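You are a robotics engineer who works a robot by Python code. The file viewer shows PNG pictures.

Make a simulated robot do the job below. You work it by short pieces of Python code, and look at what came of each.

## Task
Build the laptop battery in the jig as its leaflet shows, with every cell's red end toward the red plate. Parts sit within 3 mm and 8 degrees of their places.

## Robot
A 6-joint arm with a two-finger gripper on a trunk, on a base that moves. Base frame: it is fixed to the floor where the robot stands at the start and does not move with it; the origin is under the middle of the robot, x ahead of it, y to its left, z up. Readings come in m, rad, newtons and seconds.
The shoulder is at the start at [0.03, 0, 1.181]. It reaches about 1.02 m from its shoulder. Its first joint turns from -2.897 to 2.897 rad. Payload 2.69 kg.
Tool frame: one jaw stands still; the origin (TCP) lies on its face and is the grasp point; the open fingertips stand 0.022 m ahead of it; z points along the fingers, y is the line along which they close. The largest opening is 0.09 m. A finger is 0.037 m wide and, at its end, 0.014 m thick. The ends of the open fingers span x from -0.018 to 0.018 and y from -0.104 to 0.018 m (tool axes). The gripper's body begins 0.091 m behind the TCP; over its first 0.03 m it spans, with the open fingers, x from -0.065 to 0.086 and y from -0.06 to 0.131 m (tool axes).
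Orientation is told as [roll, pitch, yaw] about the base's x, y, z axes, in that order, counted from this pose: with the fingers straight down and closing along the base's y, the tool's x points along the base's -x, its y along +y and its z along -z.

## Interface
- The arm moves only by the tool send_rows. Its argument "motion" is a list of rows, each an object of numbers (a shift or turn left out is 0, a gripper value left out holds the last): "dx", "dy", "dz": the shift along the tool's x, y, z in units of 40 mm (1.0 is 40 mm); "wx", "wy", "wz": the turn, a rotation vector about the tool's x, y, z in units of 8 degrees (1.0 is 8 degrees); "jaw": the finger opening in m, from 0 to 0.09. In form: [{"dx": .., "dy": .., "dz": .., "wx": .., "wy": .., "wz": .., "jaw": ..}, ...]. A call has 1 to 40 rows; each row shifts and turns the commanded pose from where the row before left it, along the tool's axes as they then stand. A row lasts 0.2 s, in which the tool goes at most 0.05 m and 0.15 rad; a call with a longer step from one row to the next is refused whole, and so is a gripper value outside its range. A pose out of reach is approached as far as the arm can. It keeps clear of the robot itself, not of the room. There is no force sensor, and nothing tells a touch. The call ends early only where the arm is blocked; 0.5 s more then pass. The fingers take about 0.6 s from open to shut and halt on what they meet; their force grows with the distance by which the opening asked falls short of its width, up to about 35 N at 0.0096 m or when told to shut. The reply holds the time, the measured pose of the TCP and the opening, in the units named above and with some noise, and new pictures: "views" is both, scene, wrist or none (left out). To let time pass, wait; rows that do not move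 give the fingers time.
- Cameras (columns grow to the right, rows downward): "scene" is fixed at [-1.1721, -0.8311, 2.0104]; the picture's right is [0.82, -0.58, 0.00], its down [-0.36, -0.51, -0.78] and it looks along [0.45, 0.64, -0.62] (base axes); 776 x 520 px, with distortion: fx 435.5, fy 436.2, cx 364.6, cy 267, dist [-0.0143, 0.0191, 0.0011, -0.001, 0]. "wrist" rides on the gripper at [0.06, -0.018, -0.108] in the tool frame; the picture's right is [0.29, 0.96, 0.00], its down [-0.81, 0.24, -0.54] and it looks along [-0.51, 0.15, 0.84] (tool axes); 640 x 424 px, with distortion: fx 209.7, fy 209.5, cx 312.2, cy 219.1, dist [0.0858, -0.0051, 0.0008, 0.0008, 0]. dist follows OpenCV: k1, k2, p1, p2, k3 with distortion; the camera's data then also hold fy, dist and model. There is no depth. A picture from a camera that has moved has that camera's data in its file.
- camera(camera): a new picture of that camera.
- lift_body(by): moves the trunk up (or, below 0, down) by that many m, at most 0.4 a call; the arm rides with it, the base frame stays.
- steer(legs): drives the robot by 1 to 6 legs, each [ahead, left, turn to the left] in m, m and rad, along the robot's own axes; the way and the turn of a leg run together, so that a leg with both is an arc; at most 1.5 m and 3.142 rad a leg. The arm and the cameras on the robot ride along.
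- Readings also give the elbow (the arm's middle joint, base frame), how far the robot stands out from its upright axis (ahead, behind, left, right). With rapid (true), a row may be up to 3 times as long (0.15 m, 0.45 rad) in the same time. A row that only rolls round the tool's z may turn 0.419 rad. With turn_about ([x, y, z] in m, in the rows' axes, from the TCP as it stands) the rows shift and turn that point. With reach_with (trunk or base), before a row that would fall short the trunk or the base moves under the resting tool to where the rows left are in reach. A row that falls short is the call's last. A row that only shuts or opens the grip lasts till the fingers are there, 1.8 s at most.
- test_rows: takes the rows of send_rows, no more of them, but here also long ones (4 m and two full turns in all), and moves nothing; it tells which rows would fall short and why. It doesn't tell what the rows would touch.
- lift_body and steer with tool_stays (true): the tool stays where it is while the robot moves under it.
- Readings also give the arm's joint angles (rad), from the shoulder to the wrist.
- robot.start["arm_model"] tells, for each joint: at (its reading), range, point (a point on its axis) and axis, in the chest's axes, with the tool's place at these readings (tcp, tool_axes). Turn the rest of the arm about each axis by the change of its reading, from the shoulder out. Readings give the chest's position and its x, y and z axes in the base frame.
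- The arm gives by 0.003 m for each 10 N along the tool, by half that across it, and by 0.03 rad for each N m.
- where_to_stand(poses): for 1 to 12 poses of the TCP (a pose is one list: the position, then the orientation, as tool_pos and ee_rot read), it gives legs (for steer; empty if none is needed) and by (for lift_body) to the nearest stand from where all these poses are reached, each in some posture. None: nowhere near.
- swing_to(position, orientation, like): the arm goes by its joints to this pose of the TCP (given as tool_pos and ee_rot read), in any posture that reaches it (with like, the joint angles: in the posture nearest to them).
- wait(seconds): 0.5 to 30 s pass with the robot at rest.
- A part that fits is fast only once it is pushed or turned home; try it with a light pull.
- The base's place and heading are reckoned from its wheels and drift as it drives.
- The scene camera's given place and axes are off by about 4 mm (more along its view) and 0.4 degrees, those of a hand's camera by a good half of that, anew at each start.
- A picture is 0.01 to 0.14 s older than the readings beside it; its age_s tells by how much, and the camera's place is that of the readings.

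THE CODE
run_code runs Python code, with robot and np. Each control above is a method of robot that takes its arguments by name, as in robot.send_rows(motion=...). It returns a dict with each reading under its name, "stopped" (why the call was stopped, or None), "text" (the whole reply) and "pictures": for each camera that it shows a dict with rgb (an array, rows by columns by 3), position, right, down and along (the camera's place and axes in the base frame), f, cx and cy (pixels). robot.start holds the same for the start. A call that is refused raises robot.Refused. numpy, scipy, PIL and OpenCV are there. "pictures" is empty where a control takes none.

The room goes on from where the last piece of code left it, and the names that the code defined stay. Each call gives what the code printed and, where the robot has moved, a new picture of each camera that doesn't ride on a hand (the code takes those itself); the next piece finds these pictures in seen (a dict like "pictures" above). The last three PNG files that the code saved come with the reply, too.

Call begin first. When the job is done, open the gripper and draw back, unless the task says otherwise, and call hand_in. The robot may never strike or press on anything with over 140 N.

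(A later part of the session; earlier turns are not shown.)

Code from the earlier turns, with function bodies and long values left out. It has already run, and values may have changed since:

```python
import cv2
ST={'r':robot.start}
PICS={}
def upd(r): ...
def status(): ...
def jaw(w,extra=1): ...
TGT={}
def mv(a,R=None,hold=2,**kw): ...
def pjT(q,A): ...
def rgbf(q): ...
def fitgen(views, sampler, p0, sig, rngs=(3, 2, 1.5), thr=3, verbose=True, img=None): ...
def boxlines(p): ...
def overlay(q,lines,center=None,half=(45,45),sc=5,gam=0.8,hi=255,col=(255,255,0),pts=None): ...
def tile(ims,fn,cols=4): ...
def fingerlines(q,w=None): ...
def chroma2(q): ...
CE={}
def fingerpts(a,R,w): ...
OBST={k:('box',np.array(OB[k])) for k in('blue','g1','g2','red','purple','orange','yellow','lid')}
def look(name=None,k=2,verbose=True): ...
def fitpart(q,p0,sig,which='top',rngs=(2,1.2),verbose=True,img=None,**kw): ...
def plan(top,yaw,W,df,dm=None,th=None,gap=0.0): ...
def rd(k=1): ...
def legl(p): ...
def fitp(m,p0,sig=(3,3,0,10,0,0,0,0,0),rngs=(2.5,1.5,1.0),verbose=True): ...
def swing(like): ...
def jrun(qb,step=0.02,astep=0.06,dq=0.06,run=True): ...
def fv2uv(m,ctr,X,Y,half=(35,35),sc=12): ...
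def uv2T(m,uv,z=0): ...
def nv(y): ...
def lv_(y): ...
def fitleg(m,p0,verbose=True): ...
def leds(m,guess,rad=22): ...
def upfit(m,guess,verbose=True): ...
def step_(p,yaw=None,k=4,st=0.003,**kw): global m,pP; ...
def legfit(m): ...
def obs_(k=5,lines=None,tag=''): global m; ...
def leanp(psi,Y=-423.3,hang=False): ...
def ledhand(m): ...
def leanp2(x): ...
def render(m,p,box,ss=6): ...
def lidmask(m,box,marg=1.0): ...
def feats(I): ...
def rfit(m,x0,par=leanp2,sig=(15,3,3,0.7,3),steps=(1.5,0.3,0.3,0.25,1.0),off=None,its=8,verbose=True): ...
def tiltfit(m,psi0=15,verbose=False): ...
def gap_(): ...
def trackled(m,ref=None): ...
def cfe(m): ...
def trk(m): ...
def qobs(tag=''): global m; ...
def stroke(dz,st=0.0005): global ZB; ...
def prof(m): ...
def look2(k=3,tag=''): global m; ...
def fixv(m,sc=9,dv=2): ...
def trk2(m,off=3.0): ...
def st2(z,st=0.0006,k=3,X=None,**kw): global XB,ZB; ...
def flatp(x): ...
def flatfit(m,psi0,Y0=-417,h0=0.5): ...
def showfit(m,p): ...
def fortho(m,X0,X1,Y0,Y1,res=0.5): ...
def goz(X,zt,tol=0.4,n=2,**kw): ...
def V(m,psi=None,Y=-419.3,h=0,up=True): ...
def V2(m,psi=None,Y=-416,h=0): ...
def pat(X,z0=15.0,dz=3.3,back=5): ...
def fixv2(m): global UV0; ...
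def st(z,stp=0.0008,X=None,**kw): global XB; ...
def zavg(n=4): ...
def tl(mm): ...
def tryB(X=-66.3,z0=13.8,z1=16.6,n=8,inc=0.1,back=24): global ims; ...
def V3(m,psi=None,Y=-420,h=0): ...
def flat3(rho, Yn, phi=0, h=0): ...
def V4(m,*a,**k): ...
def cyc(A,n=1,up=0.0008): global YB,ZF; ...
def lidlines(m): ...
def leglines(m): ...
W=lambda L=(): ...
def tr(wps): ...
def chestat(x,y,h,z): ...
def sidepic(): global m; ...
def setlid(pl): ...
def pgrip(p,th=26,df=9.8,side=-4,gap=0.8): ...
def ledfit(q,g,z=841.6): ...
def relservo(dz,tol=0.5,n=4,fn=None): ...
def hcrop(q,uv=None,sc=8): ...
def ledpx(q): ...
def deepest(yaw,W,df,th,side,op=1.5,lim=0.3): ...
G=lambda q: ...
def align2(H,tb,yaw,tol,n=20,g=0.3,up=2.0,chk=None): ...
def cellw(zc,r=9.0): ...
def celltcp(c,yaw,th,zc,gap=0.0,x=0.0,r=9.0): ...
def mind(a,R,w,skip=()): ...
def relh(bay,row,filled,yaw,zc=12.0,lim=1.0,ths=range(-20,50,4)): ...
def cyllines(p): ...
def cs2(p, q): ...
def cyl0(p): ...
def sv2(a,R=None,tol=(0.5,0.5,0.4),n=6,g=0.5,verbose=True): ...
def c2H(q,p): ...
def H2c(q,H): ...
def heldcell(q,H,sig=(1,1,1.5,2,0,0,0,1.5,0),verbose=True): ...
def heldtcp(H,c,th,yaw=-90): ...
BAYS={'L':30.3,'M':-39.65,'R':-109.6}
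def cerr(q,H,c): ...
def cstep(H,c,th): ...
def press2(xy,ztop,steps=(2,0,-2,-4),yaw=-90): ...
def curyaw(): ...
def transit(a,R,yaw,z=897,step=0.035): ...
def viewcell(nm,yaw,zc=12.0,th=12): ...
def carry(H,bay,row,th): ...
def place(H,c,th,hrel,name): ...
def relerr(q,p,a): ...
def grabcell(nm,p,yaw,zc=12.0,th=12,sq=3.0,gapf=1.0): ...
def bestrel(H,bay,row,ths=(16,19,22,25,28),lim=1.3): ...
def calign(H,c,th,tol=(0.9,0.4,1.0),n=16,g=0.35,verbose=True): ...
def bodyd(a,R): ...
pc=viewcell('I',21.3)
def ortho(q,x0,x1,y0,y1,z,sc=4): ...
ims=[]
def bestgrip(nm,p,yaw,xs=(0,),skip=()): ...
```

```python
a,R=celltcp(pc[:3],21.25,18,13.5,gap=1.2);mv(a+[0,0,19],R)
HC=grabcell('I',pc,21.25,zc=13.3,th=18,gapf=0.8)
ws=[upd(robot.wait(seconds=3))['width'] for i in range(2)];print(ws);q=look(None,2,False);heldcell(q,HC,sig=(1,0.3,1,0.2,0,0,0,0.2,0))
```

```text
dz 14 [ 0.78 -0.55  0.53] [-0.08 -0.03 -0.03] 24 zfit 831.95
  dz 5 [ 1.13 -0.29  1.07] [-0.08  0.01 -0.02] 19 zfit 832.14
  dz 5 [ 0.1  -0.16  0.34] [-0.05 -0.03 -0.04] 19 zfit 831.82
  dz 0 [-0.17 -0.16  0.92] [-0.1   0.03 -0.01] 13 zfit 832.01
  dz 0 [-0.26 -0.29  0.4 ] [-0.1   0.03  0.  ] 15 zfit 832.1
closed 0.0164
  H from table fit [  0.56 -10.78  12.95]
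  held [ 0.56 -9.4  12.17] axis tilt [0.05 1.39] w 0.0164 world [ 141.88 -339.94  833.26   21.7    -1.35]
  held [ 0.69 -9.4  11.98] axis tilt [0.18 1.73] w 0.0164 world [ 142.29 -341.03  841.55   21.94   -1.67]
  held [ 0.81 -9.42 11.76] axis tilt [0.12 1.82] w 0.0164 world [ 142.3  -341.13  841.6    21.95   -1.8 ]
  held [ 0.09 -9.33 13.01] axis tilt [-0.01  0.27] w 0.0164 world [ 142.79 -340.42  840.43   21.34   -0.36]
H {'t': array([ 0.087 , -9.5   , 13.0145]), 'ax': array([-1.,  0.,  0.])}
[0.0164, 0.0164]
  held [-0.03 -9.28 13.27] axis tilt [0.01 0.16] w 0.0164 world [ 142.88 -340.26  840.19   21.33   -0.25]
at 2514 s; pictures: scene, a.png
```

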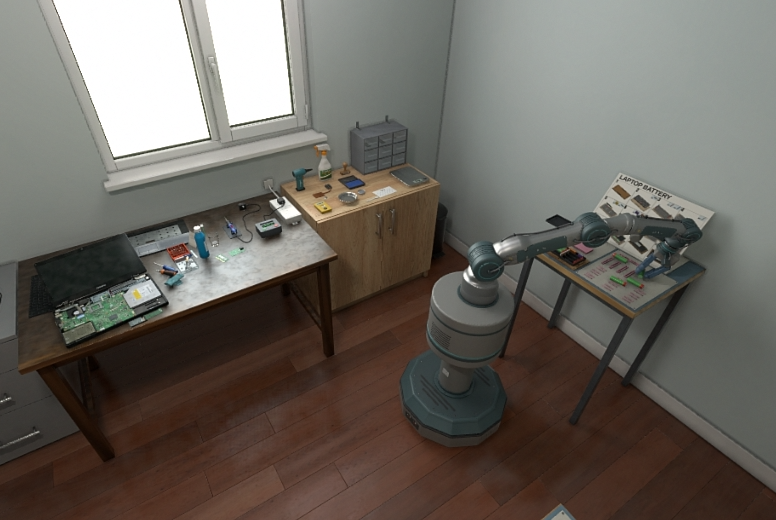

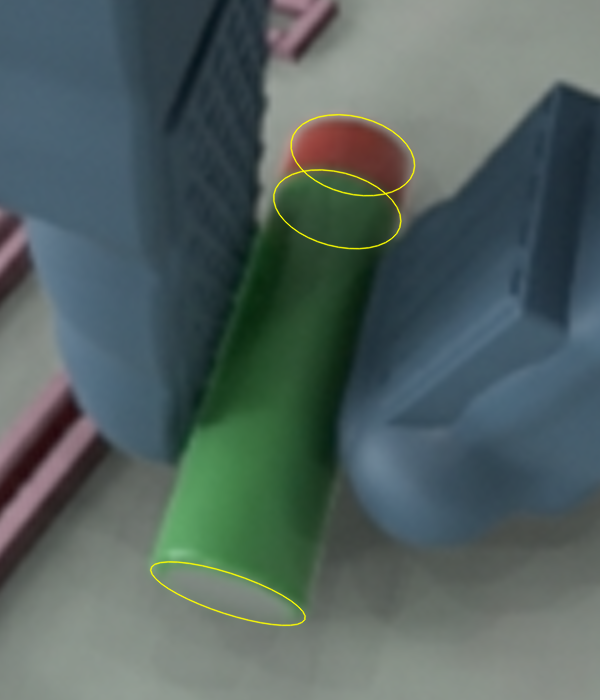

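```python
HC['t']=np.array([0.2,-9.5,13.1])
hrel,th=bestrel(HC,'M','f',ths=(20,23,26))
c,q=carry(HC,'M','f',th)
assert q['jaw']>0.016
c[0]=-43.1
p=place(HC,c,th,hrel,'Mf')
```

```text
[(13.0, 20), (12.2, 23), (11.3, 26)]
inl 112 T [-40.66 -40.   890.59] rpyT [ 26.14  -0.2  -89.83] sd [0.1  0.15 0.29] vs reading [ 0.5 -1.4 -0. ] vs cmd [ 1.7  1.6 -1.3] w 0.0164
  held [-0.59 -9.52 14.12] axis tilt [-0.02 -0.98] w 0.0164 world [-42.98 -40.66 873.73 -90.28   1.08]
  held [-0.08 -9.5  13.23] axis tilt [-0.07  0.03] w 0.0164 world [-43.36 -40.14 874.53 -89.87   0.15]
t 2521.8 pos [ 0.458  -0.0513  0.8901] rpy [ 26.13  -0.23 -95.68] w 0.0164 q [0.1  0.04 0.   2.35 0.08 0.29 1.44]
clearance (np.float64(1.4753560738773377), 'fixed:Mm') (np.float64(1.4753560738773377), 'fixed:Mm')
    0 [ 0.68 -0.94 -0.52] [0.16 0.19] [-0.19 -0.13  0.16] 123
    1 [-0.78 -0.44 -0.21] [0.18 0.19] [-0.19 -0.13  0.18] 112
    2 [-0.71 -0.47 -0.27] [0.18 0.19] [-0.19 -0.12  0.18] 113
    3 [ 0.24 -0.44 -0.25] [0.17 0.19] [-0.19 -0.07  0.17] 119
    4 [0.44 0.38 0.17] [0.18 0.22] [-0.22 -0.1   0.18] 122
  held [-0.53 -9.59 13.96] axis tilt [-0.05 -0.56] w 0.0164 world [-42.35 -39.72 859.84 -90.11   0.69]
step to [-43.1  -39.37 856.  ] err [ 0.76  0.49 -0.49] [0.21 0.2 ]
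  held [-0.65 -9.62 14.13] axis tilt [ 0.03 -0.64] w 0.0164 world [-41.99 -39.73 854.53 -90.05   0.79]
step to [-43.1  -39.37 853.5 ] err [ 0.07 -0.13 -0.81] [0.21 0.17]
  held [-0.66 -9.53 14.16] axis tilt [ 0.06 -0.85] w 0.0164 world [-42.59 -40.36 851.73 -90.11   0.95]
    0 [ 0.09  0.33 -0.16] [0.22 0.19] [-0.19 -0.15  0.22] 118
  held [-0.74 -9.55 14.35] axis tilt [ 0.07 -0.94] w 0.0164 world [-42.51 -39.97 849.18 -90.12   1.06]
inl 108 T [-40.38 -39.88 880.52] rpyT [ 26.01  -0.18 -89.78] sd [0.13 0.16 0.25] vs reading [ 1.5 -1.  -0.1] vs cmd [ 1.7  0.9 -2.2] w 0.0211
fit [-42.59 -41.17 836.83 -90.35   9.    64.1    9.8    0.85   7.3 ] sd [0.2  0.22 0.39 0.26 0.   0.   0.   0.45 0.  ] n 125 med 0.43
at 2530 s; pictures: scene, a.png
```

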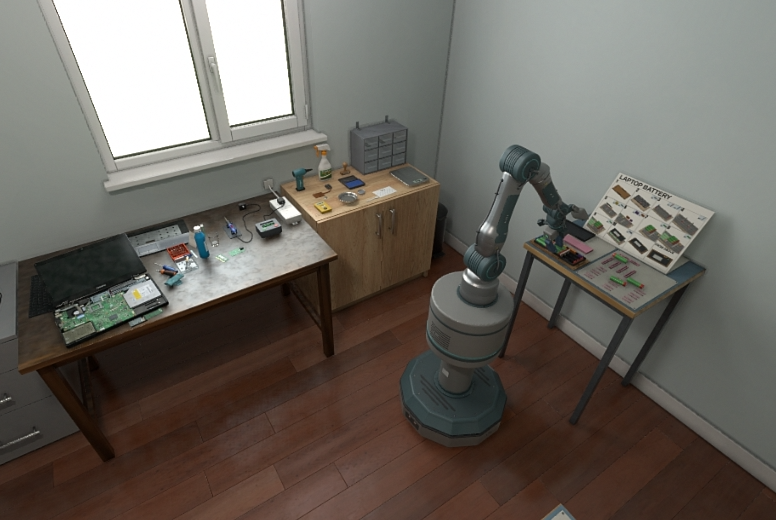

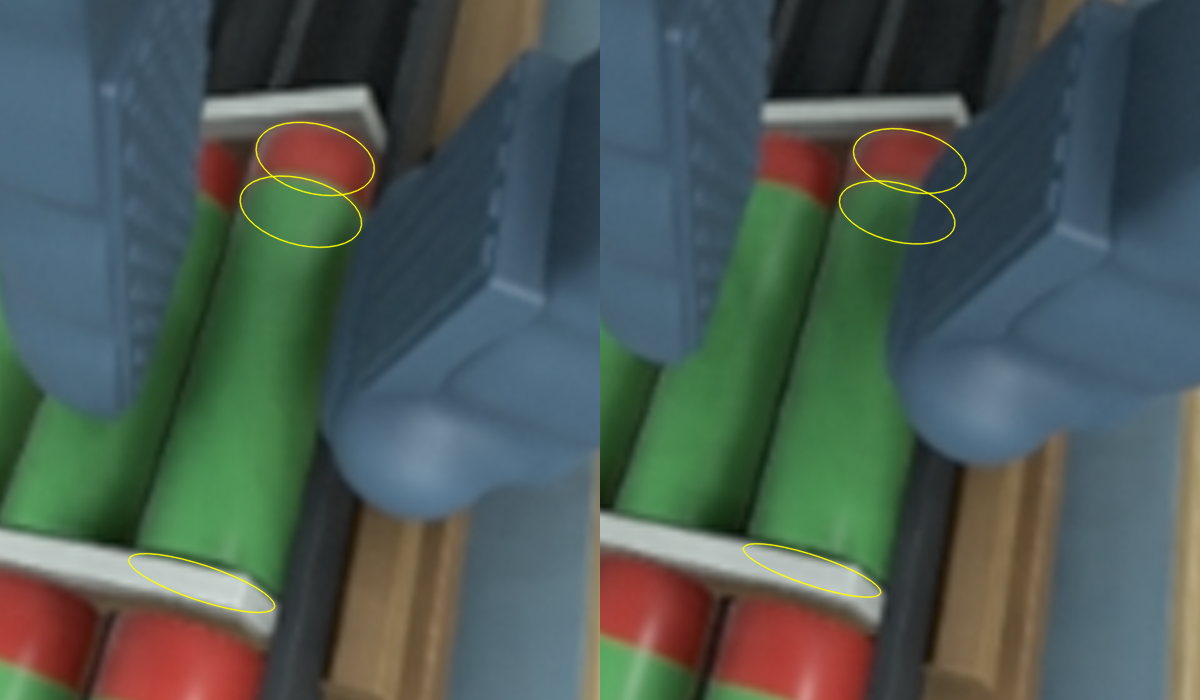

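```python
OBST['Mf'][1][0]=-42.9
q=press2((-42.9,BAYS['M']),848.2,steps=(0,-2.5,-5))
pc=viewcell('G',-86,zc=12.8,th=6)
pF=fitgen([PICS['G1'],PICS['G2']],cs2,cyl0(CE['F']),[2,2,0,3,0,0,0,0,0],img=chroma2)
bestgrip('G',pc,pc[3],xs=(0,3,-3))
```

```text
press 0 tip z 848.02 [ 0.6 -0.6 -0.2] [-0.22 -0.06  0.28] 27
  press -2.5 tip z 847.31 [ 0.7 -1.   1.6] [-0.28 -0.2   0.35] 29
  press -5 tip z 846.89 [ 0.8 -1.1  3.7] [-0.19 -0.36  0.37] 28
50 (np.float64(41.71001850806851), 'moving:F') []
20 (np.float64(15.04683276645867), 'moving:F') []
0 (np.float64(0.6699898928796078), 'moving:F') []
inl 35 T [  76.77 -360.62  882.84] rpyT [  5.97  -0.1  -86.1 ] sd [0.22 0.22 0.27] vs reading [ 1.5 -1.8 -0.9] vs cmd [-0.1  1.1 -1.3] w 0.0208
inl 22 T [  77.81 -359.79  865.13] rpyT [  6.    -0.14 -86.12] sd [0.3  0.24 0.28] vs reading [ 1.4 -1.  -0.7] vs cmd [ 1.2  1.3 -1. ] w 0.0208
fit [  68.17 -359.78  832.    -86.27    9.     64.1     9.8     0.      7.3 ] sd [0.06 0.05 0.   0.17 0.   0.   0.   0.   0.  ] n 76 med 0.3
fit [  68.09 -359.67  832.    -86.23    9.     64.1     9.8     0.      7.3 ] sd [0.07 0.05 0.   0.17 0.   0.   0.   0.   0.  ] n 73 med 0.28
fit [  68.15 -359.72  832.    -86.23    9.     64.1     9.8     0.      7.3 ] sd [0.05 0.03 0.   0.12 0.   0.   0.   0.   0.  ] n 146 med 0.32
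fit [  18.96 -314.72  832.    -80.8     9.     64.1     9.8     0.      7.3 ] sd [0.03 0.03 0.   0.09 0.   0.   0.   0.   0.  ] n 147 med 0.33
G -86.22885063399988 12.0 14 (np.float64(0.32), 'moving:F', 8, 3)
G -86.22885063399988 12.5 16 (np.float64(0.64), 'moving:F', 6, 3)
G -86.22885063399988 13.0 18 (np.float64(0.78), 'fixed:mat', 4, 0)
G -86.22885063399988 13.5 20 (np.float64(1.27), 'fixed:mat', 4, 0)
at 2547 s; pictures: scene, a.png
```

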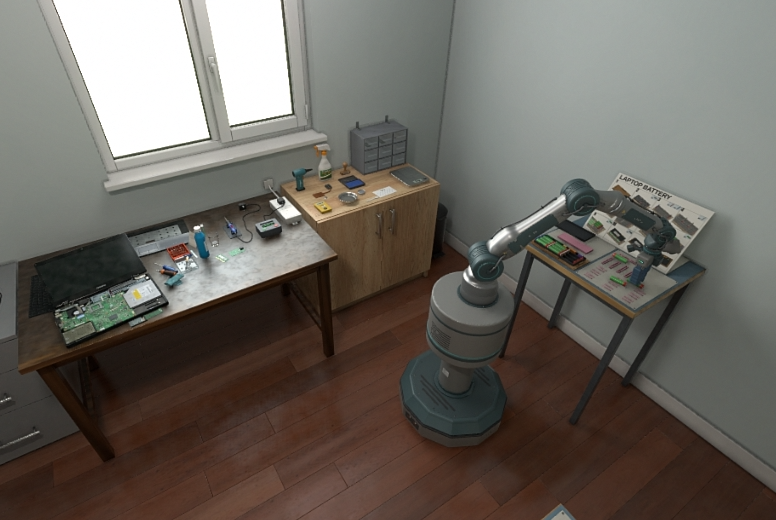

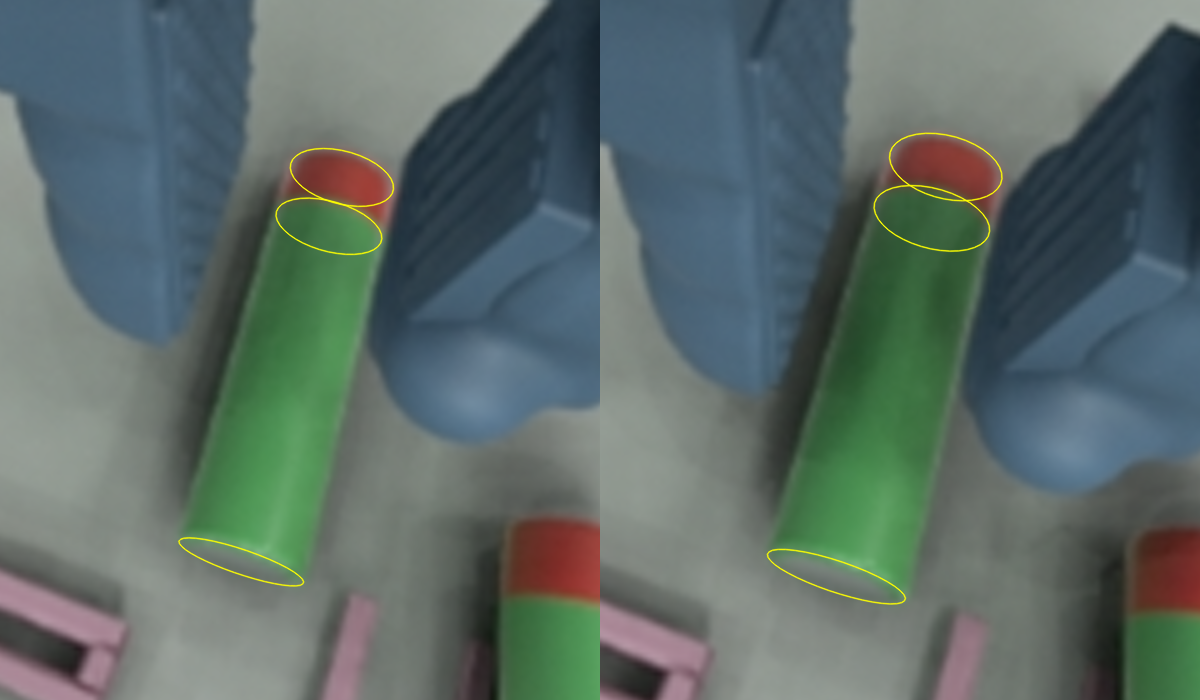

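```python
CE['F'][:4]=pF[:4];OBST['F']=('cyl',CE['F'])
HC=grabcell('G',pc,pc[3],zc=12.8,th=6,gapf=0.9)
assert HC['t'][2]<14 and ST['r']['width']>0.016
hrel,th=bestrel(HC,'R','b',ths=(19,22,25))
c,q=carry(HC,'R','b',th)
tile([overlay(q,cyllines(H2c(q,HC))+boxlines(OBST['g2'][1])[:4]+boxlines(OBST['red'][1])[:4],center=c+[0,0,15],half=(80,80),sc=5)],'/tmp/b.png',1)
for k in('g2','red'):
    for v in (q,PICS['Mf'],PICS['Mb']): print(k,fitpart(v,OBST[k][1],[0,1,0,1,0,0.5,0,0,0],verbose=False,rngs=(1.5,1.0))[[1,3,5]].round(2))
```

```text
dz 14 [0.01 0.21 0.39] [-0.08  0.    0.12] 19 zfit 831.66
  dz 5 [-0.47 -0.19  0.82] [-0.09  0.02  0.14] 13 zfit 831.78
  dz 0 [ 0.1  -0.92  0.56] [-0.13 -0.04  0.2 ] 11 zfit 831.72
  dz 0 [-0.88  0.69 -0.16] [-0.12 -0.01  0.17] 11 zfit 831.67
closed 0.0165
  H from table fit [ -0.3  -10.04  13.36]
  held [-0.14 -9.42 12.96] axis tilt [0.02 0.45] w 0.0165 world [  68.48 -359.83  832.13  -85.99   -0.38]
  held [-0.08 -9.44 12.97] axis tilt [-0.03  0.55] w 0.0165 world [  69.9  -359.1   839.86  -86.     -0.46]
  held [-0.02 -9.45 12.87] axis tilt [-0.06  0.67] w 0.0165 world [  69.95 -359.09  839.8   -86.01   -0.59]
  held [-0.26 -9.43 13.3 ] axis tilt [-0.05  0.1 ] w 0.0165 world [  70.04 -359.32  839.38  -86.06   -0.02]
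H {'t': array([-0.2558, -9.5   , 13.3026]), 'ax': array([-1.,  0.,  0.])}
[(12.2, 19), (11.3, 22), (11.0, 25)]
inl 141 T [   3.51 -108.97  890.47] rpyT [ 25.05  -0.22 -90.12] sd [0.04 0.1  0.21] vs reading [ 2.3 -0.5  0. ] vs cmd [ 1.8  1.5 -1.8] w 0.0165
  held [-0.16 -9.54 13.3 ] axis tilt [0.   0.17] w 0.0165 world [   0.49 -109.19  874.38  -90.04    0.07]
  held [-0.2  -9.54 13.36] axis tilt [0.   0.03] w 0.0165 world [   0.53 -109.23  874.32  -90.1     0.19]
t 2559.6 pos [ 0.4931 -0.1252  0.8899] rpy [ 25.04  -0.17 -95.97] w 0.0165 q [0.27 0.16 0.   2.19 0.25 0.37 1.14]
g2 [-74.64   0.02   3.69]
g2 [-74.84  -0.25   3.82]
g2 [-74.75   0.18   3.77]
red [-144.07    0.19    3.25]
red [-144.26    0.31    3.24]
red [-144.16    0.16    3.3 ]
at 2560 s; pictures: scene, a.png, b.png
```

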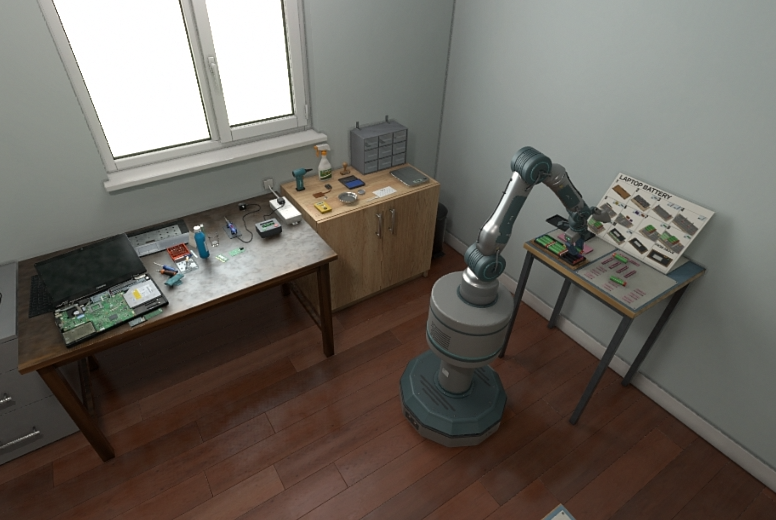

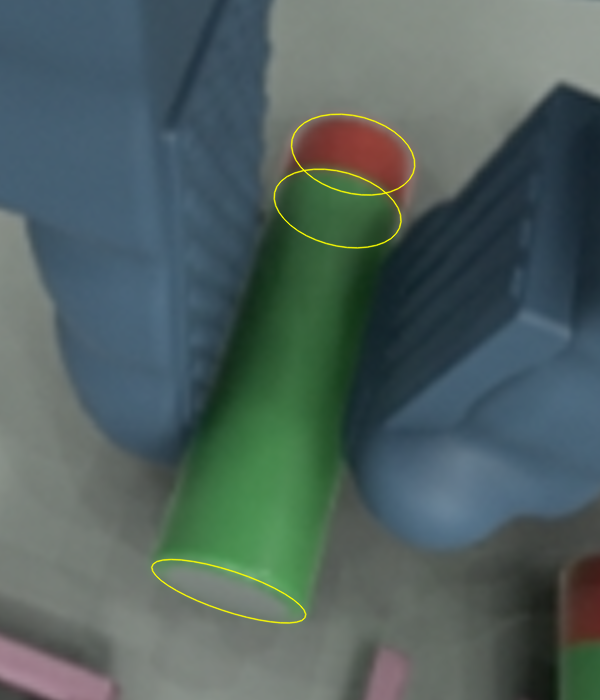

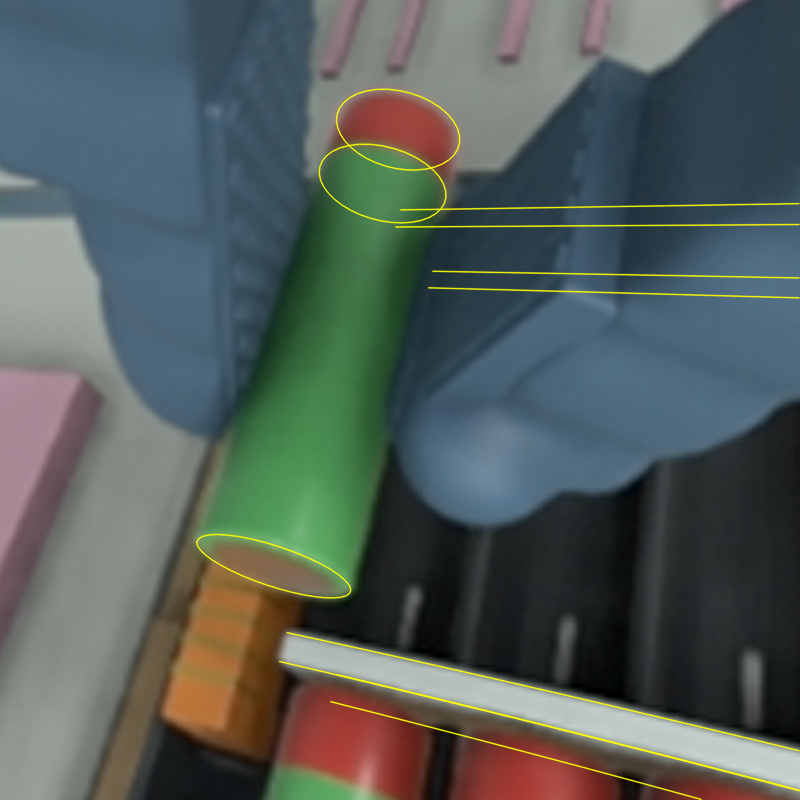

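```python
BAYS['R']=-109.48;c[1]=BAYS['R']+0.28;c[0]=0.0
p=place(HC,c,23,11.6,'Rb')
```

```text
clearance (np.float64(1.931927365890062), 'fixed:purple') (np.float64(1.931927365890062), 'fixed:purple')
    0 [ 0.63  0.38 -0.39] [-0.08  0.37] [-0.37 -0.15 -0.08] 144
  held [-0.05 -9.5  13.  ] axis tilt [0.03 0.63] w 0.0165 world [   0.51 -108.62  860.4   -89.81   -0.2 ]
step to [   0.  -109.2  856. ] err [-0.72  0.5  -0.29] [-0.08  0.36]
  held [-0.02 -9.59 12.9 ] axis tilt [-0.14  0.72] w 0.0165 world [  -0.97 -108.46  856.04  -89.92   -0.36]
step to [   0.  -109.2  853.5] err [-0.59  0.56 -0.34] [-0.05  0.36]
  held [-0.14 -9.6  13.1 ] axis tilt [-0.2   0.49] w 0.0165 world [  -0.77 -108.52  853.31  -90.04   -0.17]
    0 [-0.21 -0.54  0.09] [-0.07  0.36] [-0.36 -0.16 -0.07] 139
  held [-0.07 -9.62 13.01] axis tilt [-0.37  0.52] w 0.0165 world [  -0.43 -109.57  851.08  -90.2    -0.26]
inl 142 T [   3.47 -108.72  881.34] rpyT [ 23.12  -0.33 -90.08] sd [0.04 0.09 0.23] vs reading [ 0.8 -1.3 -0.2] vs cmd [ 1.3  1.6 -1.4] w 0.0215
fit [   0.33 -109.94  838.4   -89.61    9.     64.1     9.8    -1.13    7.3 ] sd [0.21 0.25 0.44 0.25 0.   0.   0.   0.46 0.  ] n 128 med 0.45
at 2565 s; pictures: scene, a.png
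```

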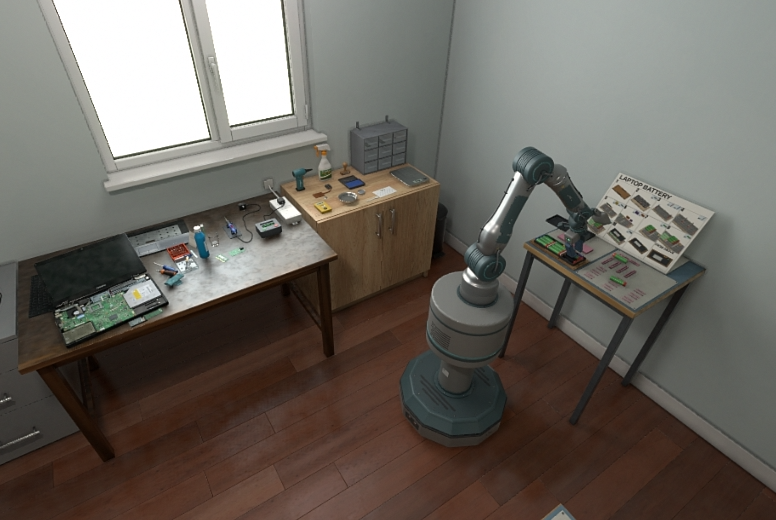

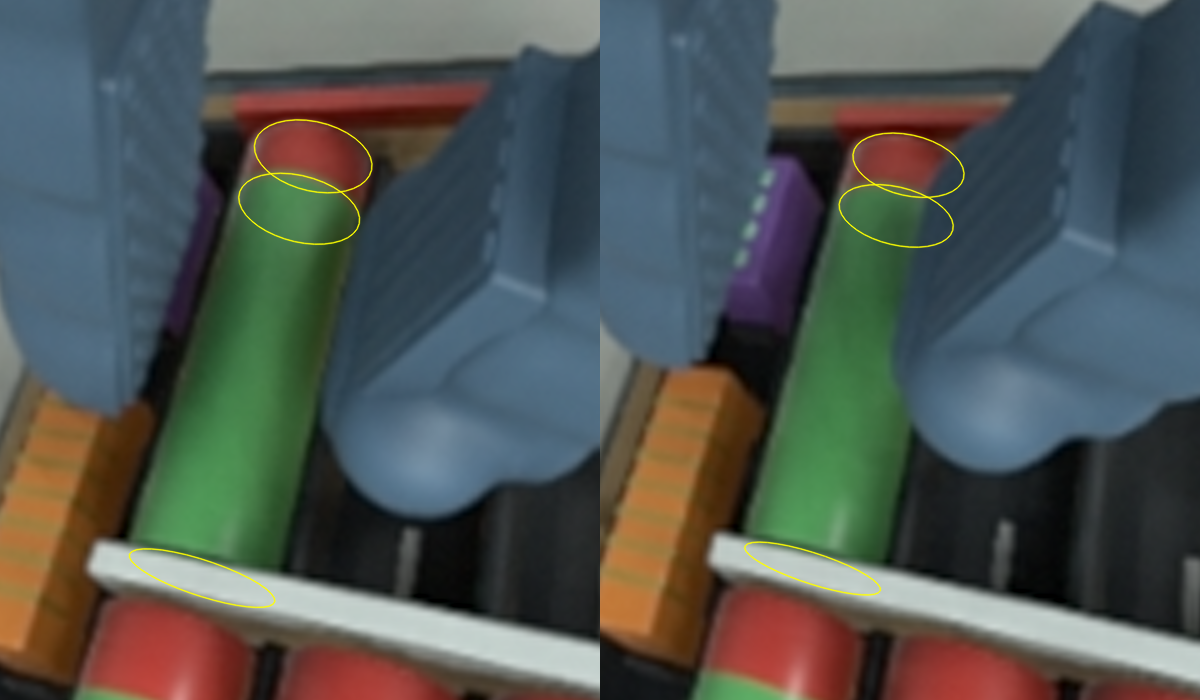

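```python
q=press2((0.3,BAYS['R']),848.2,steps=(0,-2.5,-5))
pc=viewcell('F',-80.8,zc=14.5,th=12)
bestgrip('F',pc,pc[3],xs=(0,))
```

```text
press 0 tip z 848.56 [-0.2 -0.4  0.4] [-0.09 -0.13 -0.  ] 64
  press -2.5 tip z 847.57 [-0.3  0.1  1.9] [-0.12 -0.28 -0.  ] 61
  press -5 tip z 847.38 [-0.9 -0.   4.2] [-0.12 -0.46  0.  ] 64
50 (np.float64(50.90933925532818), 'fixed:rail4') []
20 (np.float64(20.909339255328177), 'fixed:rail4') []
0 (np.float64(0.9093392553281774), 'fixed:rail4') []
inl 54 T [  24.7  -314.15  884.91] rpyT [ 12.01  -0.2  -80.67] sd [0.13 0.14 0.27] vs reading [ 2.  -0.1 -0. ] vs cmd [-0.2 -0.1 -1.3] w 0.02
inl 50 T [  26.11 -313.23  867.06] rpyT [ 11.97  -0.15 -80.62] sd [0.21 0.25 0.29] vs reading [ 0.8 -1.  -0.2] vs cmd [ 0.6  1.9 -1.7] w 0.02
fit [  19.06 -314.59  832.    -80.8     9.     64.1     9.8     0.      7.3 ] sd [0.07 0.05 0.   0.19 0.   0.   0.   0.   0.  ] n 66 med 0.35
fit [  19.15 -314.82  832.    -80.84    9.     64.1     9.8     0.      7.3 ] sd [0.07 0.05 0.   0.18 0.   0.   0.   0.   0.  ] n 67 med 0.31
fit [  19.09 -314.71  832.    -80.77    9.     64.1     9.8     0.      7.3 ] sd [0.05 0.04 0.   0.13 0.   0.   0.   0.   0.  ] n 130 med 0.45
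F -80.773012494195 12.0 14 (np.float64(-0.44), 'fixed:rail4', 4, 0)
F -80.773012494195 12.5 16 (np.float64(-0.68), 'fixed:rail4', 4, 0)
F -80.773012494195 13.0 18 (np.float64(-0.56), 'fixed:rail4', 12, 0)
F -80.773012494195 13.5 20 (np.float64(-0.07), 'fixed:rail4', 12, 0)
F -80.773012494195 14.0 22 (np.float64(0.42), 'fixed:rail4', 12, 0)
F -80.773012494195 14.5 24 (np.float64(1.0), 'moving:rail3', 14, 0)
at 2581 s; pictures: scene, a.png
```

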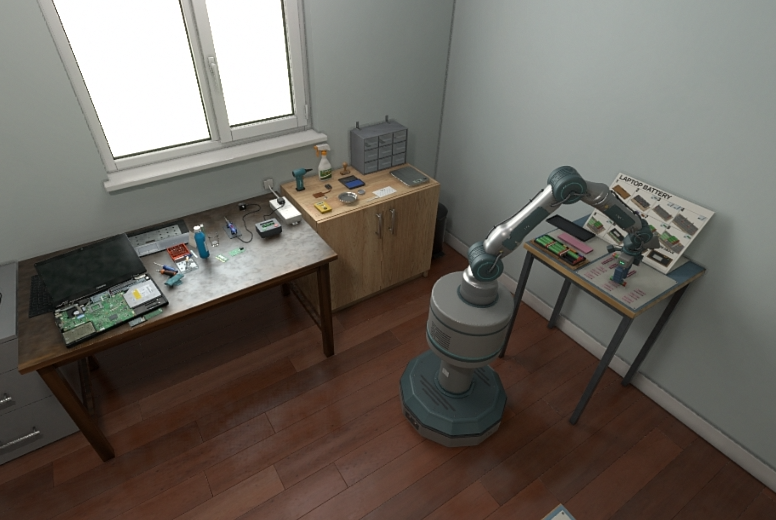

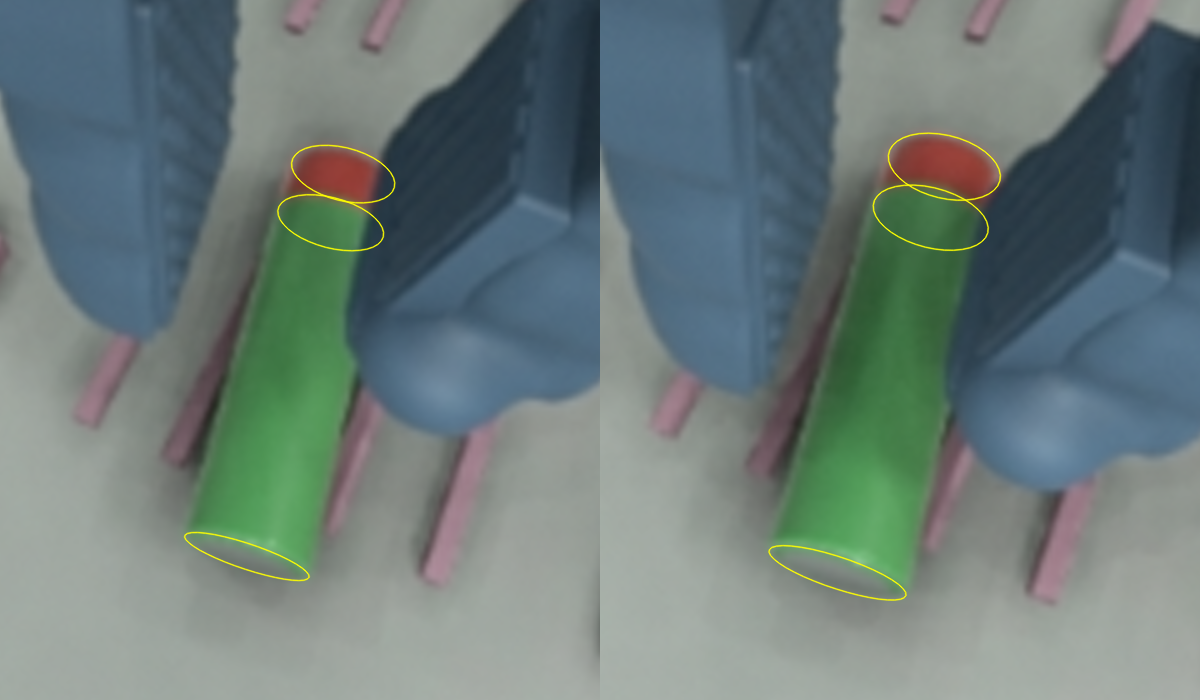

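```python
HC=grabcell('F',pc,pc[3],zc=14.0,th=12,gapf=0.8,sq=2.8)
ws=[upd(robot.wait(seconds=3))['width'] for i in range(3)];print(ws);q=look(None,2,False);heldcell(q,HC,sig=(1,0.3,1,0.2,0,0,0,0.2,0))
```

```text
dz 14 [0.06 0.56 0.57] [-0.15  0.03  0.17] 50 zfit 832.01
  dz 5 [0.52 0.99 0.26] [-0.13 -0.02  0.18] 46 zfit 831.38
  dz 5 [0.61 0.93 0.31] [-0.17 -0.04  0.18] 46 zfit 831.43
  dz 5 [ 0.2  -0.54  0.19] [-0.17  0.02  0.17] 47 zfit 831.7
  dz 0 [-0.07 -0.64  0.43] [-0.16 -0.01  0.21] 43 zfit 831.63
closed 0.016
  H from table fit [  0.25 -11.32  14.63]
  held [ 0.36 -9.61 14.52] axis tilt [-0.17  0.48] w 0.016 world [  20.67 -314.97  832.09  -80.66   -0.38]
  held [ 0.44 -9.57 14.43] axis tilt [-0.11  0.68] w 0.016 world [  20.45 -314.52  839.07  -80.52   -0.6 ]
  held [ 0.49 -9.57 14.36] axis tilt [-0.07  0.71] w 0.016 world [  20.36 -314.55  839.31  -80.48   -0.61]
  held [ 0.21 -9.53 14.86] axis tilt [-0.1   0.12] w 0.016 world [  20.54 -314.8   838.83  -80.62   -0.05]
H {'t': array([ 0.2148, -9.5   , 14.859 ]), 'ax': array([-1.,  0.,  0.])}
[0.016, 0.016, 0.016]
  held [ 0.19 -9.5  14.93] axis tilt [-0.09  0.09] w 0.016 world [  20.64 -314.77  838.62  -80.62   -0.02]
at 2599 s; pictures: scene, a.png
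```

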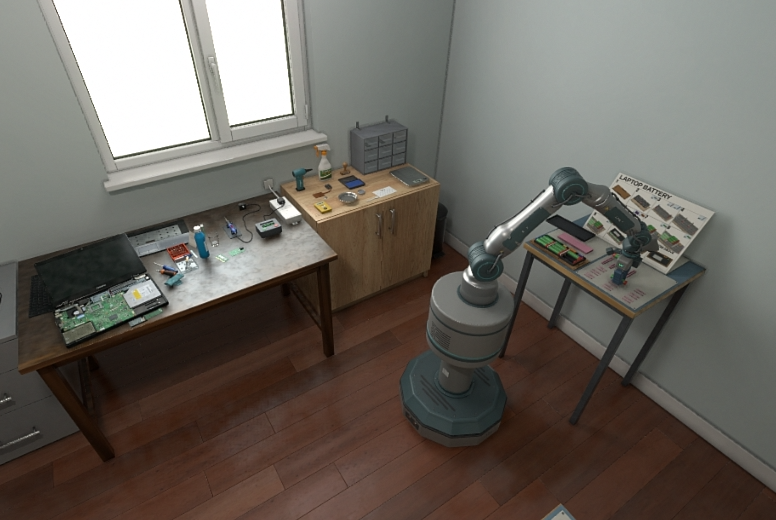

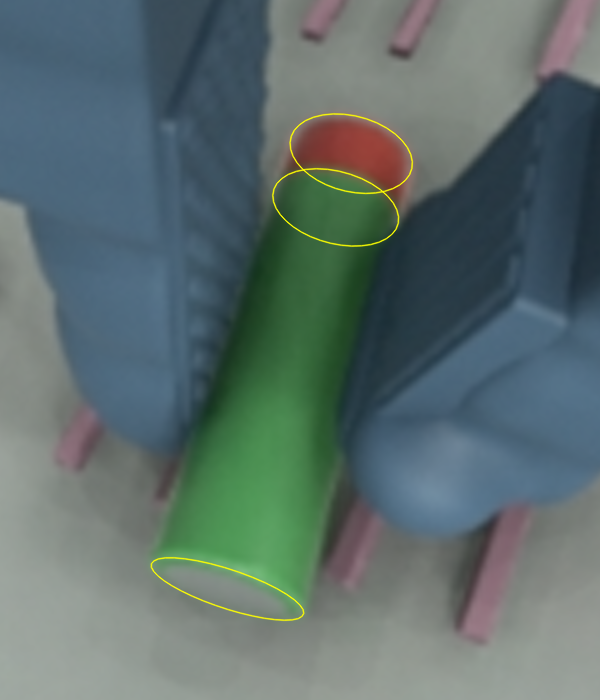

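```python
def laycell(H,c,yaw,th=12,wopen=0.0205):
    a,R=heldtcp(H,np.r_[c[:2],840],th,yaw);mv(a,R,step=0.01)
    sv2(a,R,tol=(0.7,1.5,0.8),n=4)
    a,R=heldtcp(H,np.r_[c[:2],832.9],th,yaw);sv2(a,R,tol=(0.8,1.5,0.8),n=3)
    jaw(wopen,3)
laycell(HC,np.array([-0.85,-311.2]),-90)
mv(TGT['a']+[0,0,14],step=0.006)
q=look(None,2);pc=fitgen([q],cs2,cyl0([-0.85,-311.2,0,-90]),[2,2,0,3,0,0,0,0,0],img=chroma2)
tile([overlay(q,cyllines(pc),center=pc[:3],half=(60,70),sc=5)],'/tmp/b.png',1)
assert np.linalg.norm(pc[:2]-[-0.85,-311.2])<2.5
HC=grabcell('F',pc,-90)
```

```text
0 [ 1.29 -0.87  0.  ] [-0.21 -0.24  0.37] 29
    1 [ 1.24  0.37 -0.64] [-0.19 -0.23 -0.21] 29
    2 [-0.1  -0.72  0.08] [-0.15 -0.18 -0.13] 29
    0 [ 0.4  -1.1   0.06] [-0.11 -0.19 -0.11] 28
inl 33 T [   4.54 -312.87  863.32] rpyT [ 11.99   0.05 -90.14] sd [0.36 0.32 0.34] vs reading [ 0.9 -0.8  0.2] vs cmd [ 1.8  0.8 -1.5] w 0.0209
fit [  -1.82 -312.22  832.    -90.14    9.     64.1     9.8     0.      7.3 ] sd [0.06 0.05 0.   0.15 0.   0.   0.   0.   0.  ] n 81 med 0.37
  dz 14 [-1.06 -1.43  0.84] [-0.01 -0.05 -0.1 ] 30 zfit 831.65
  dz 14 [0.17 0.2  0.65] [-0.02  0.02 -0.15] 30 zfit 831.68
  dz 5 [-0.47 -0.17 -0.05] [ 0.01  0.03 -0.2 ] 29 zfit 831.84
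  dz 0 [-0.93 -0.16  0.28] [ 0.01  0.03 -0.14] 26 zfit 831.88
  dz 0 [-0.34  0.43 -0.19] [ 0.03  0.03 -0.16] 26 zfit 831.96
closed 0.0167
  H from table fit [ -0.16 -10.62  12.18]
  held [-0.24 -9.42 12.49] axis tilt [ 0.   -0.05] w 0.0167 world [  -1.06 -312.16  831.9   -90.18   -0.01]
  held [-0.11 -9.4  12.21] axis tilt [0.09 0.17] w 0.0167 world [  -0.19 -312.46  840.28  -90.06   -0.16]
  held [-0.11 -9.42 12.28] axis tilt [0.04 0.11] w 0.0167 world [  -0.36 -312.29  839.94  -90.12   -0.12]
  held [-0.18 -9.4  12.41] axis tilt [0.02 0.01] w 0.0167 world [  -0.31 -312.36  839.81  -90.16   -0.02]
H {'t': array([-0.1803, -9.5   , 12.4077]), 'ax': array([-1.,  0.,  0.])}
at 2615 s; pictures: scene, b.png, a.png
```

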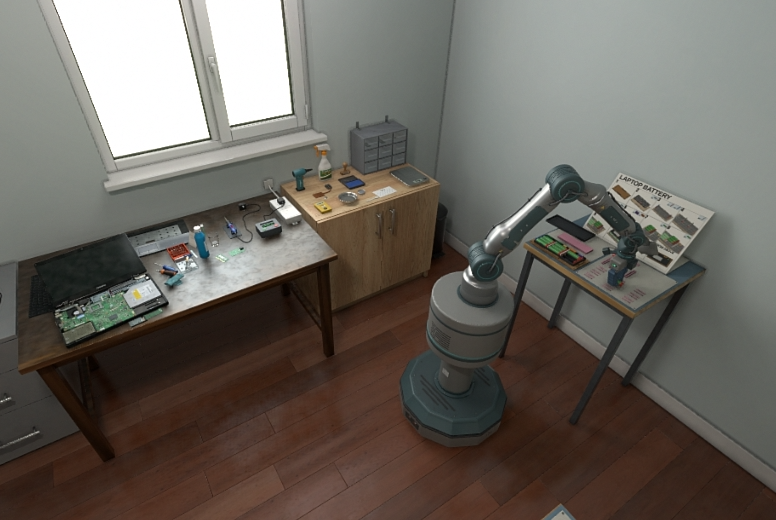

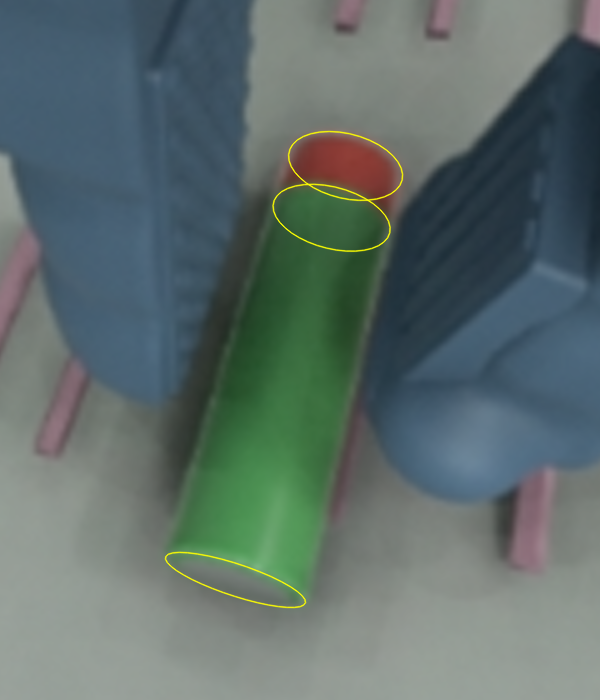

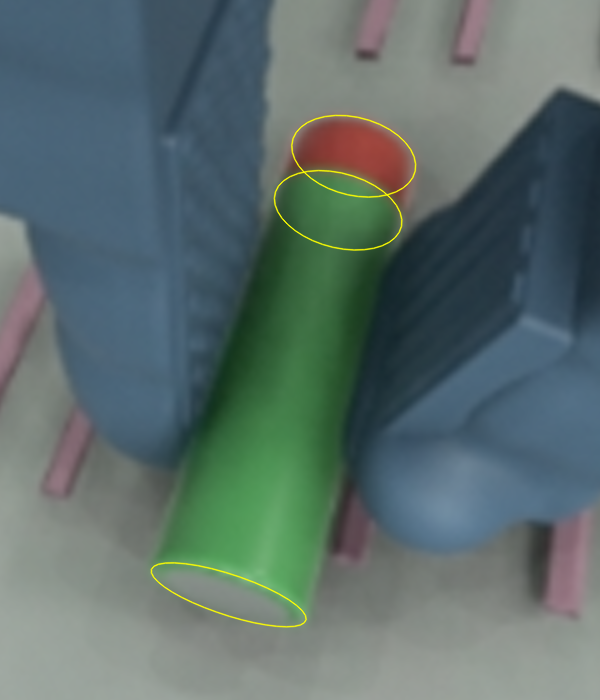

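```python
hrel,th=bestrel(HC,'R','m',ths=(18,21,24))
c,q=carry(HC,'R','m',th)
assert q['jaw']>0.016
c[0]=-21.7
p=place(HC,c,th,hrel,'Rm')
```

```text
[(14.1, 18), (14.1, 21), (15.8, 24)]
inl 128 T [ -16.54 -108.22  889.37] rpyT [ 17.9    0.02 -90.21] sd [0.06 0.13 0.3 ] vs reading [ 2.4 -1.1 -0.2] vs cmd [ 1.5  2.4 -3. ] w 0.0167
  held [-0.24 -9.52 12.52] axis tilt [ 0.15 -0.15] w 0.0167 world [ -21.75 -108.44  874.53  -90.12    0.17]
  held [-0.15 -9.52 12.37] axis tilt [ 0.09 -0.  ] w 0.0167 world [ -21.8  -108.35  874.67  -90.13    0.01]
t 2619.7 pos [ 0.4732 -0.1218  0.889 ] rpy [ 17.93   0.06 -95.97] w 0.0167 q [0.26 0.16 0.   2.16 0.13 0.52 1.25]
clearance (np.float64(1.466254232156242), 'fixed:Rb') (np.float64(1.466254232156242), 'fixed:Rb')
    0 [-0.11  0.28  0.57] [-0.21 -0.03] [ 0.03  0.15 -0.21] 106
  held [-0.41 -9.5  12.73] axis tilt [ 0.14 -0.34] w 0.0167 world [ -21.71 -109.17  860.77  -90.17    0.34]
step to [ -21.7 -109.2  856. ] err [0.35 0.66 0.25] [-0.19 -0.03]
  held [-0.36 -9.56 12.63] axis tilt [ 0.06 -0.21] w 0.0167 world [ -21.34 -108.72  856.02  -90.2     0.2 ]
    0 [-0.18  0.1   0.57] [-0.21 -0.03] [ 0.03  0.18 -0.21] 100
  held [-0.5  -9.52 12.87] axis tilt [ 0.09 -0.46] w 0.0167 world [ -21.75 -109.41  853.42  -90.27    0.44]
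inl 119 T [ -16.3  -108.41  882.88] rpyT [ 17.84   0.05 -90.21] sd [0.06 0.12 0.29] vs reading [ 1.5 -0.6  0.2] vs cmd [ 1.8  2.3 -2.6] w 0.0214
fit [ -21.59 -109.52  838.66  -89.88    9.     64.1     9.8    -1.81    7.3 ] sd [0.19 0.28 0.53 0.24 0.   0.   0.   0.54 0.  ] n 135 med 0.84
at 2625 s; pictures: scene, a.png
```

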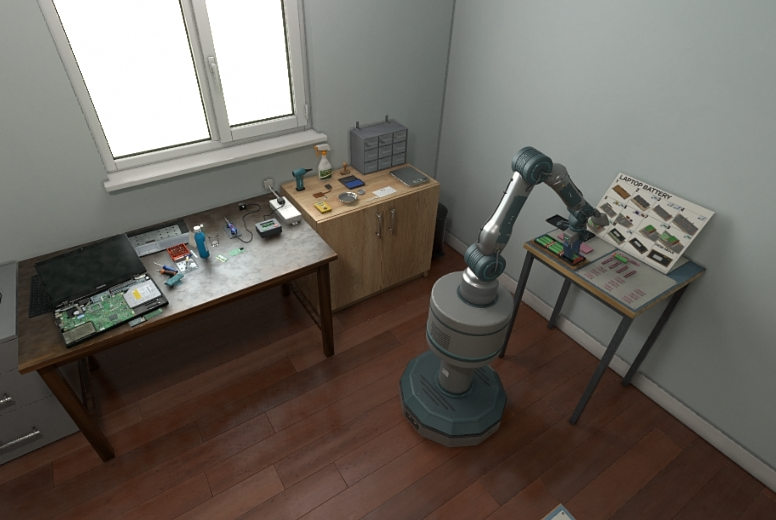

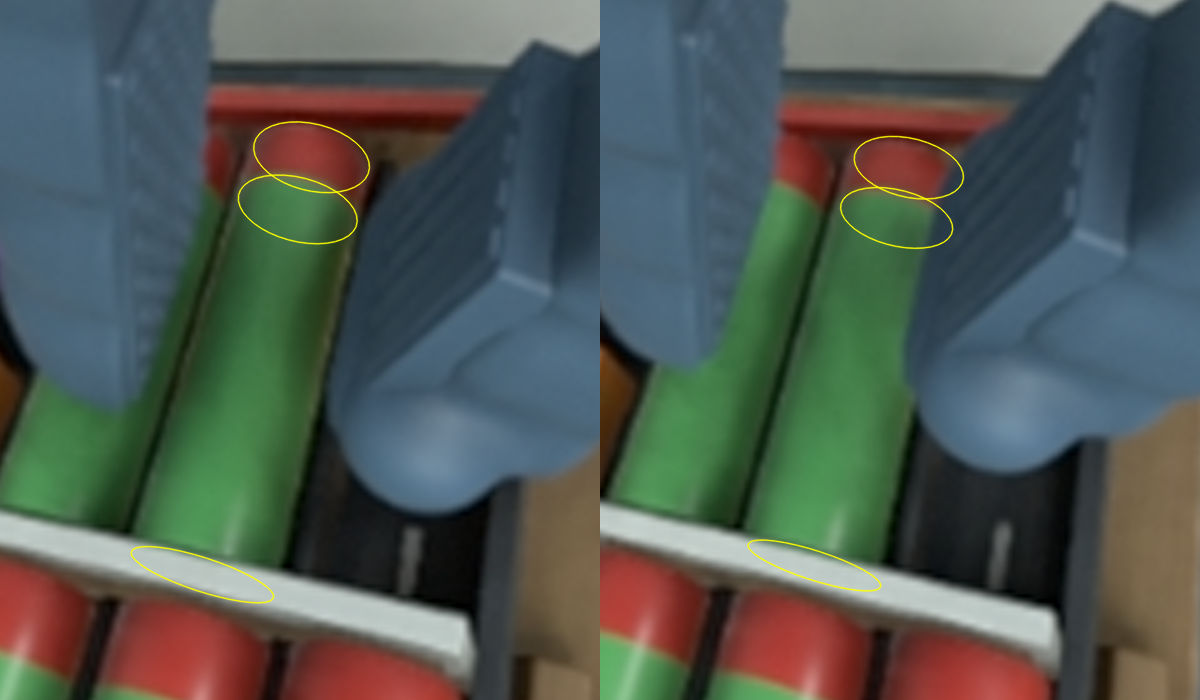

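```python
q=press2((-21.7,BAYS['R']),848.2,steps=(0,-2.5,-5))
for k in('railH-1','railH1'): OBST.pop(k,None)
pH=cyl0(CE['H'])
aH,RH,inf=plan([pH[0],pH[1]+0.28,841],0,65,13,dm=6.5,gap=1.5);print(aH,inf)
wH=inf['w']
for dz in(30,0): print(mind(aH+[0,0,dz],RH,wH+6,skip=('H',)),bodyd(aH+[0,0,dz],RH))
transit(aH,RH,0);jaw((wH+6)*1e-3)
sv2(aH+[0,0,36],RH,tol=(1.5,1.5,1.5),n=2,verbose=False);q1=look('H1',2)
sv2(aH+[0,0,22],RH,tol=(0.8,0.8,0.8),n=3,verbose=False);q2=look('H2',2)
for v in(q1,q2): fitgen([v],cs2,pH,[2,2,0,3,0,0,0,0,0],img=chroma2)
pH=fitgen([q1,q2],cs2,pH,[2,2,0,3,0,0,0,0,0],img=chroma2)
tile([overlay(v,cyllines(pH)+fingerlines(v),center=pH[:3],half=(90,60),sc=5) for v in(q1,q2)],'/tmp/a.png',2);status()
```

```text
press 0 tip z 849.04 [ 0.3 -0.1  0.8] [-0.34 -0.07 -0.23] 52
  press -2.5 tip z 847.51 [ 0.4 -0.   1.8] [-0.3  -0.16 -0.22] 49
  press -5 tip z 847.94 [0.7 0.1 4.7] [-0.21 -0.11 -0.25] 50
[ 172.0301 -189.6623  849.9597] {'w': 65.0, 'th': 6.1, 'dm': np.float64(6.5), 'hy': array([0., 1., 0.])}
(np.float64(29.496209245916877), 'moving:ph2') 76.73554687605677
(np.float64(3.2300892550382088), 'moving:ph2') 61.76489784978554
inl 67 T [ 172.01 -190.22  885.76] rpyT [6.05 0.12 0.04] sd [0.14 0.11 0.15] vs reading [ 0.7  0.5 -1.1] vs cmd [ 0.3  1.4 -1.6] w 0.0711
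inl 69 T [ 172.15 -189.65  871.47] rpyT [6.06 0.08 0.06] sd [0.15 0.11 0.15] vs reading [ 1.2 -0.6 -0.1] vs cmd [ 0.5  1.5 -1.9] w 0.0711
fit [ 171.87 -223.89  832.     90.44    9.     64.1     9.8     0.      7.3 ] sd [0.05 0.04 0.   0.16 0.   0.   0.   0.   0.  ] n 87 med 0.33
fit [ 171.97 -223.85  832.     90.54    9.     64.1     9.8     0.      7.3 ] sd [0.05 0.04 0.   0.15 0.   0.   0.   0.   0.  ] n 87 med 0.34
fit [ 171.93 -223.84  832.     90.49    9.     64.1     9.8     0.      7.3 ] sd [0.03 0.03 0.   0.11 0.   0.   0.   0.   0.  ] n 171 med 0.32
t 2640.1 pos [ 0.6539 -0.2224  0.871 ] rpy [ 6.02  0.06 -5.67] w 0.0711 q [ 0.33  0.81  0.    1.11  0.11  1.25 -0.32]
at 2640 s; pictures: scene, a.png
```

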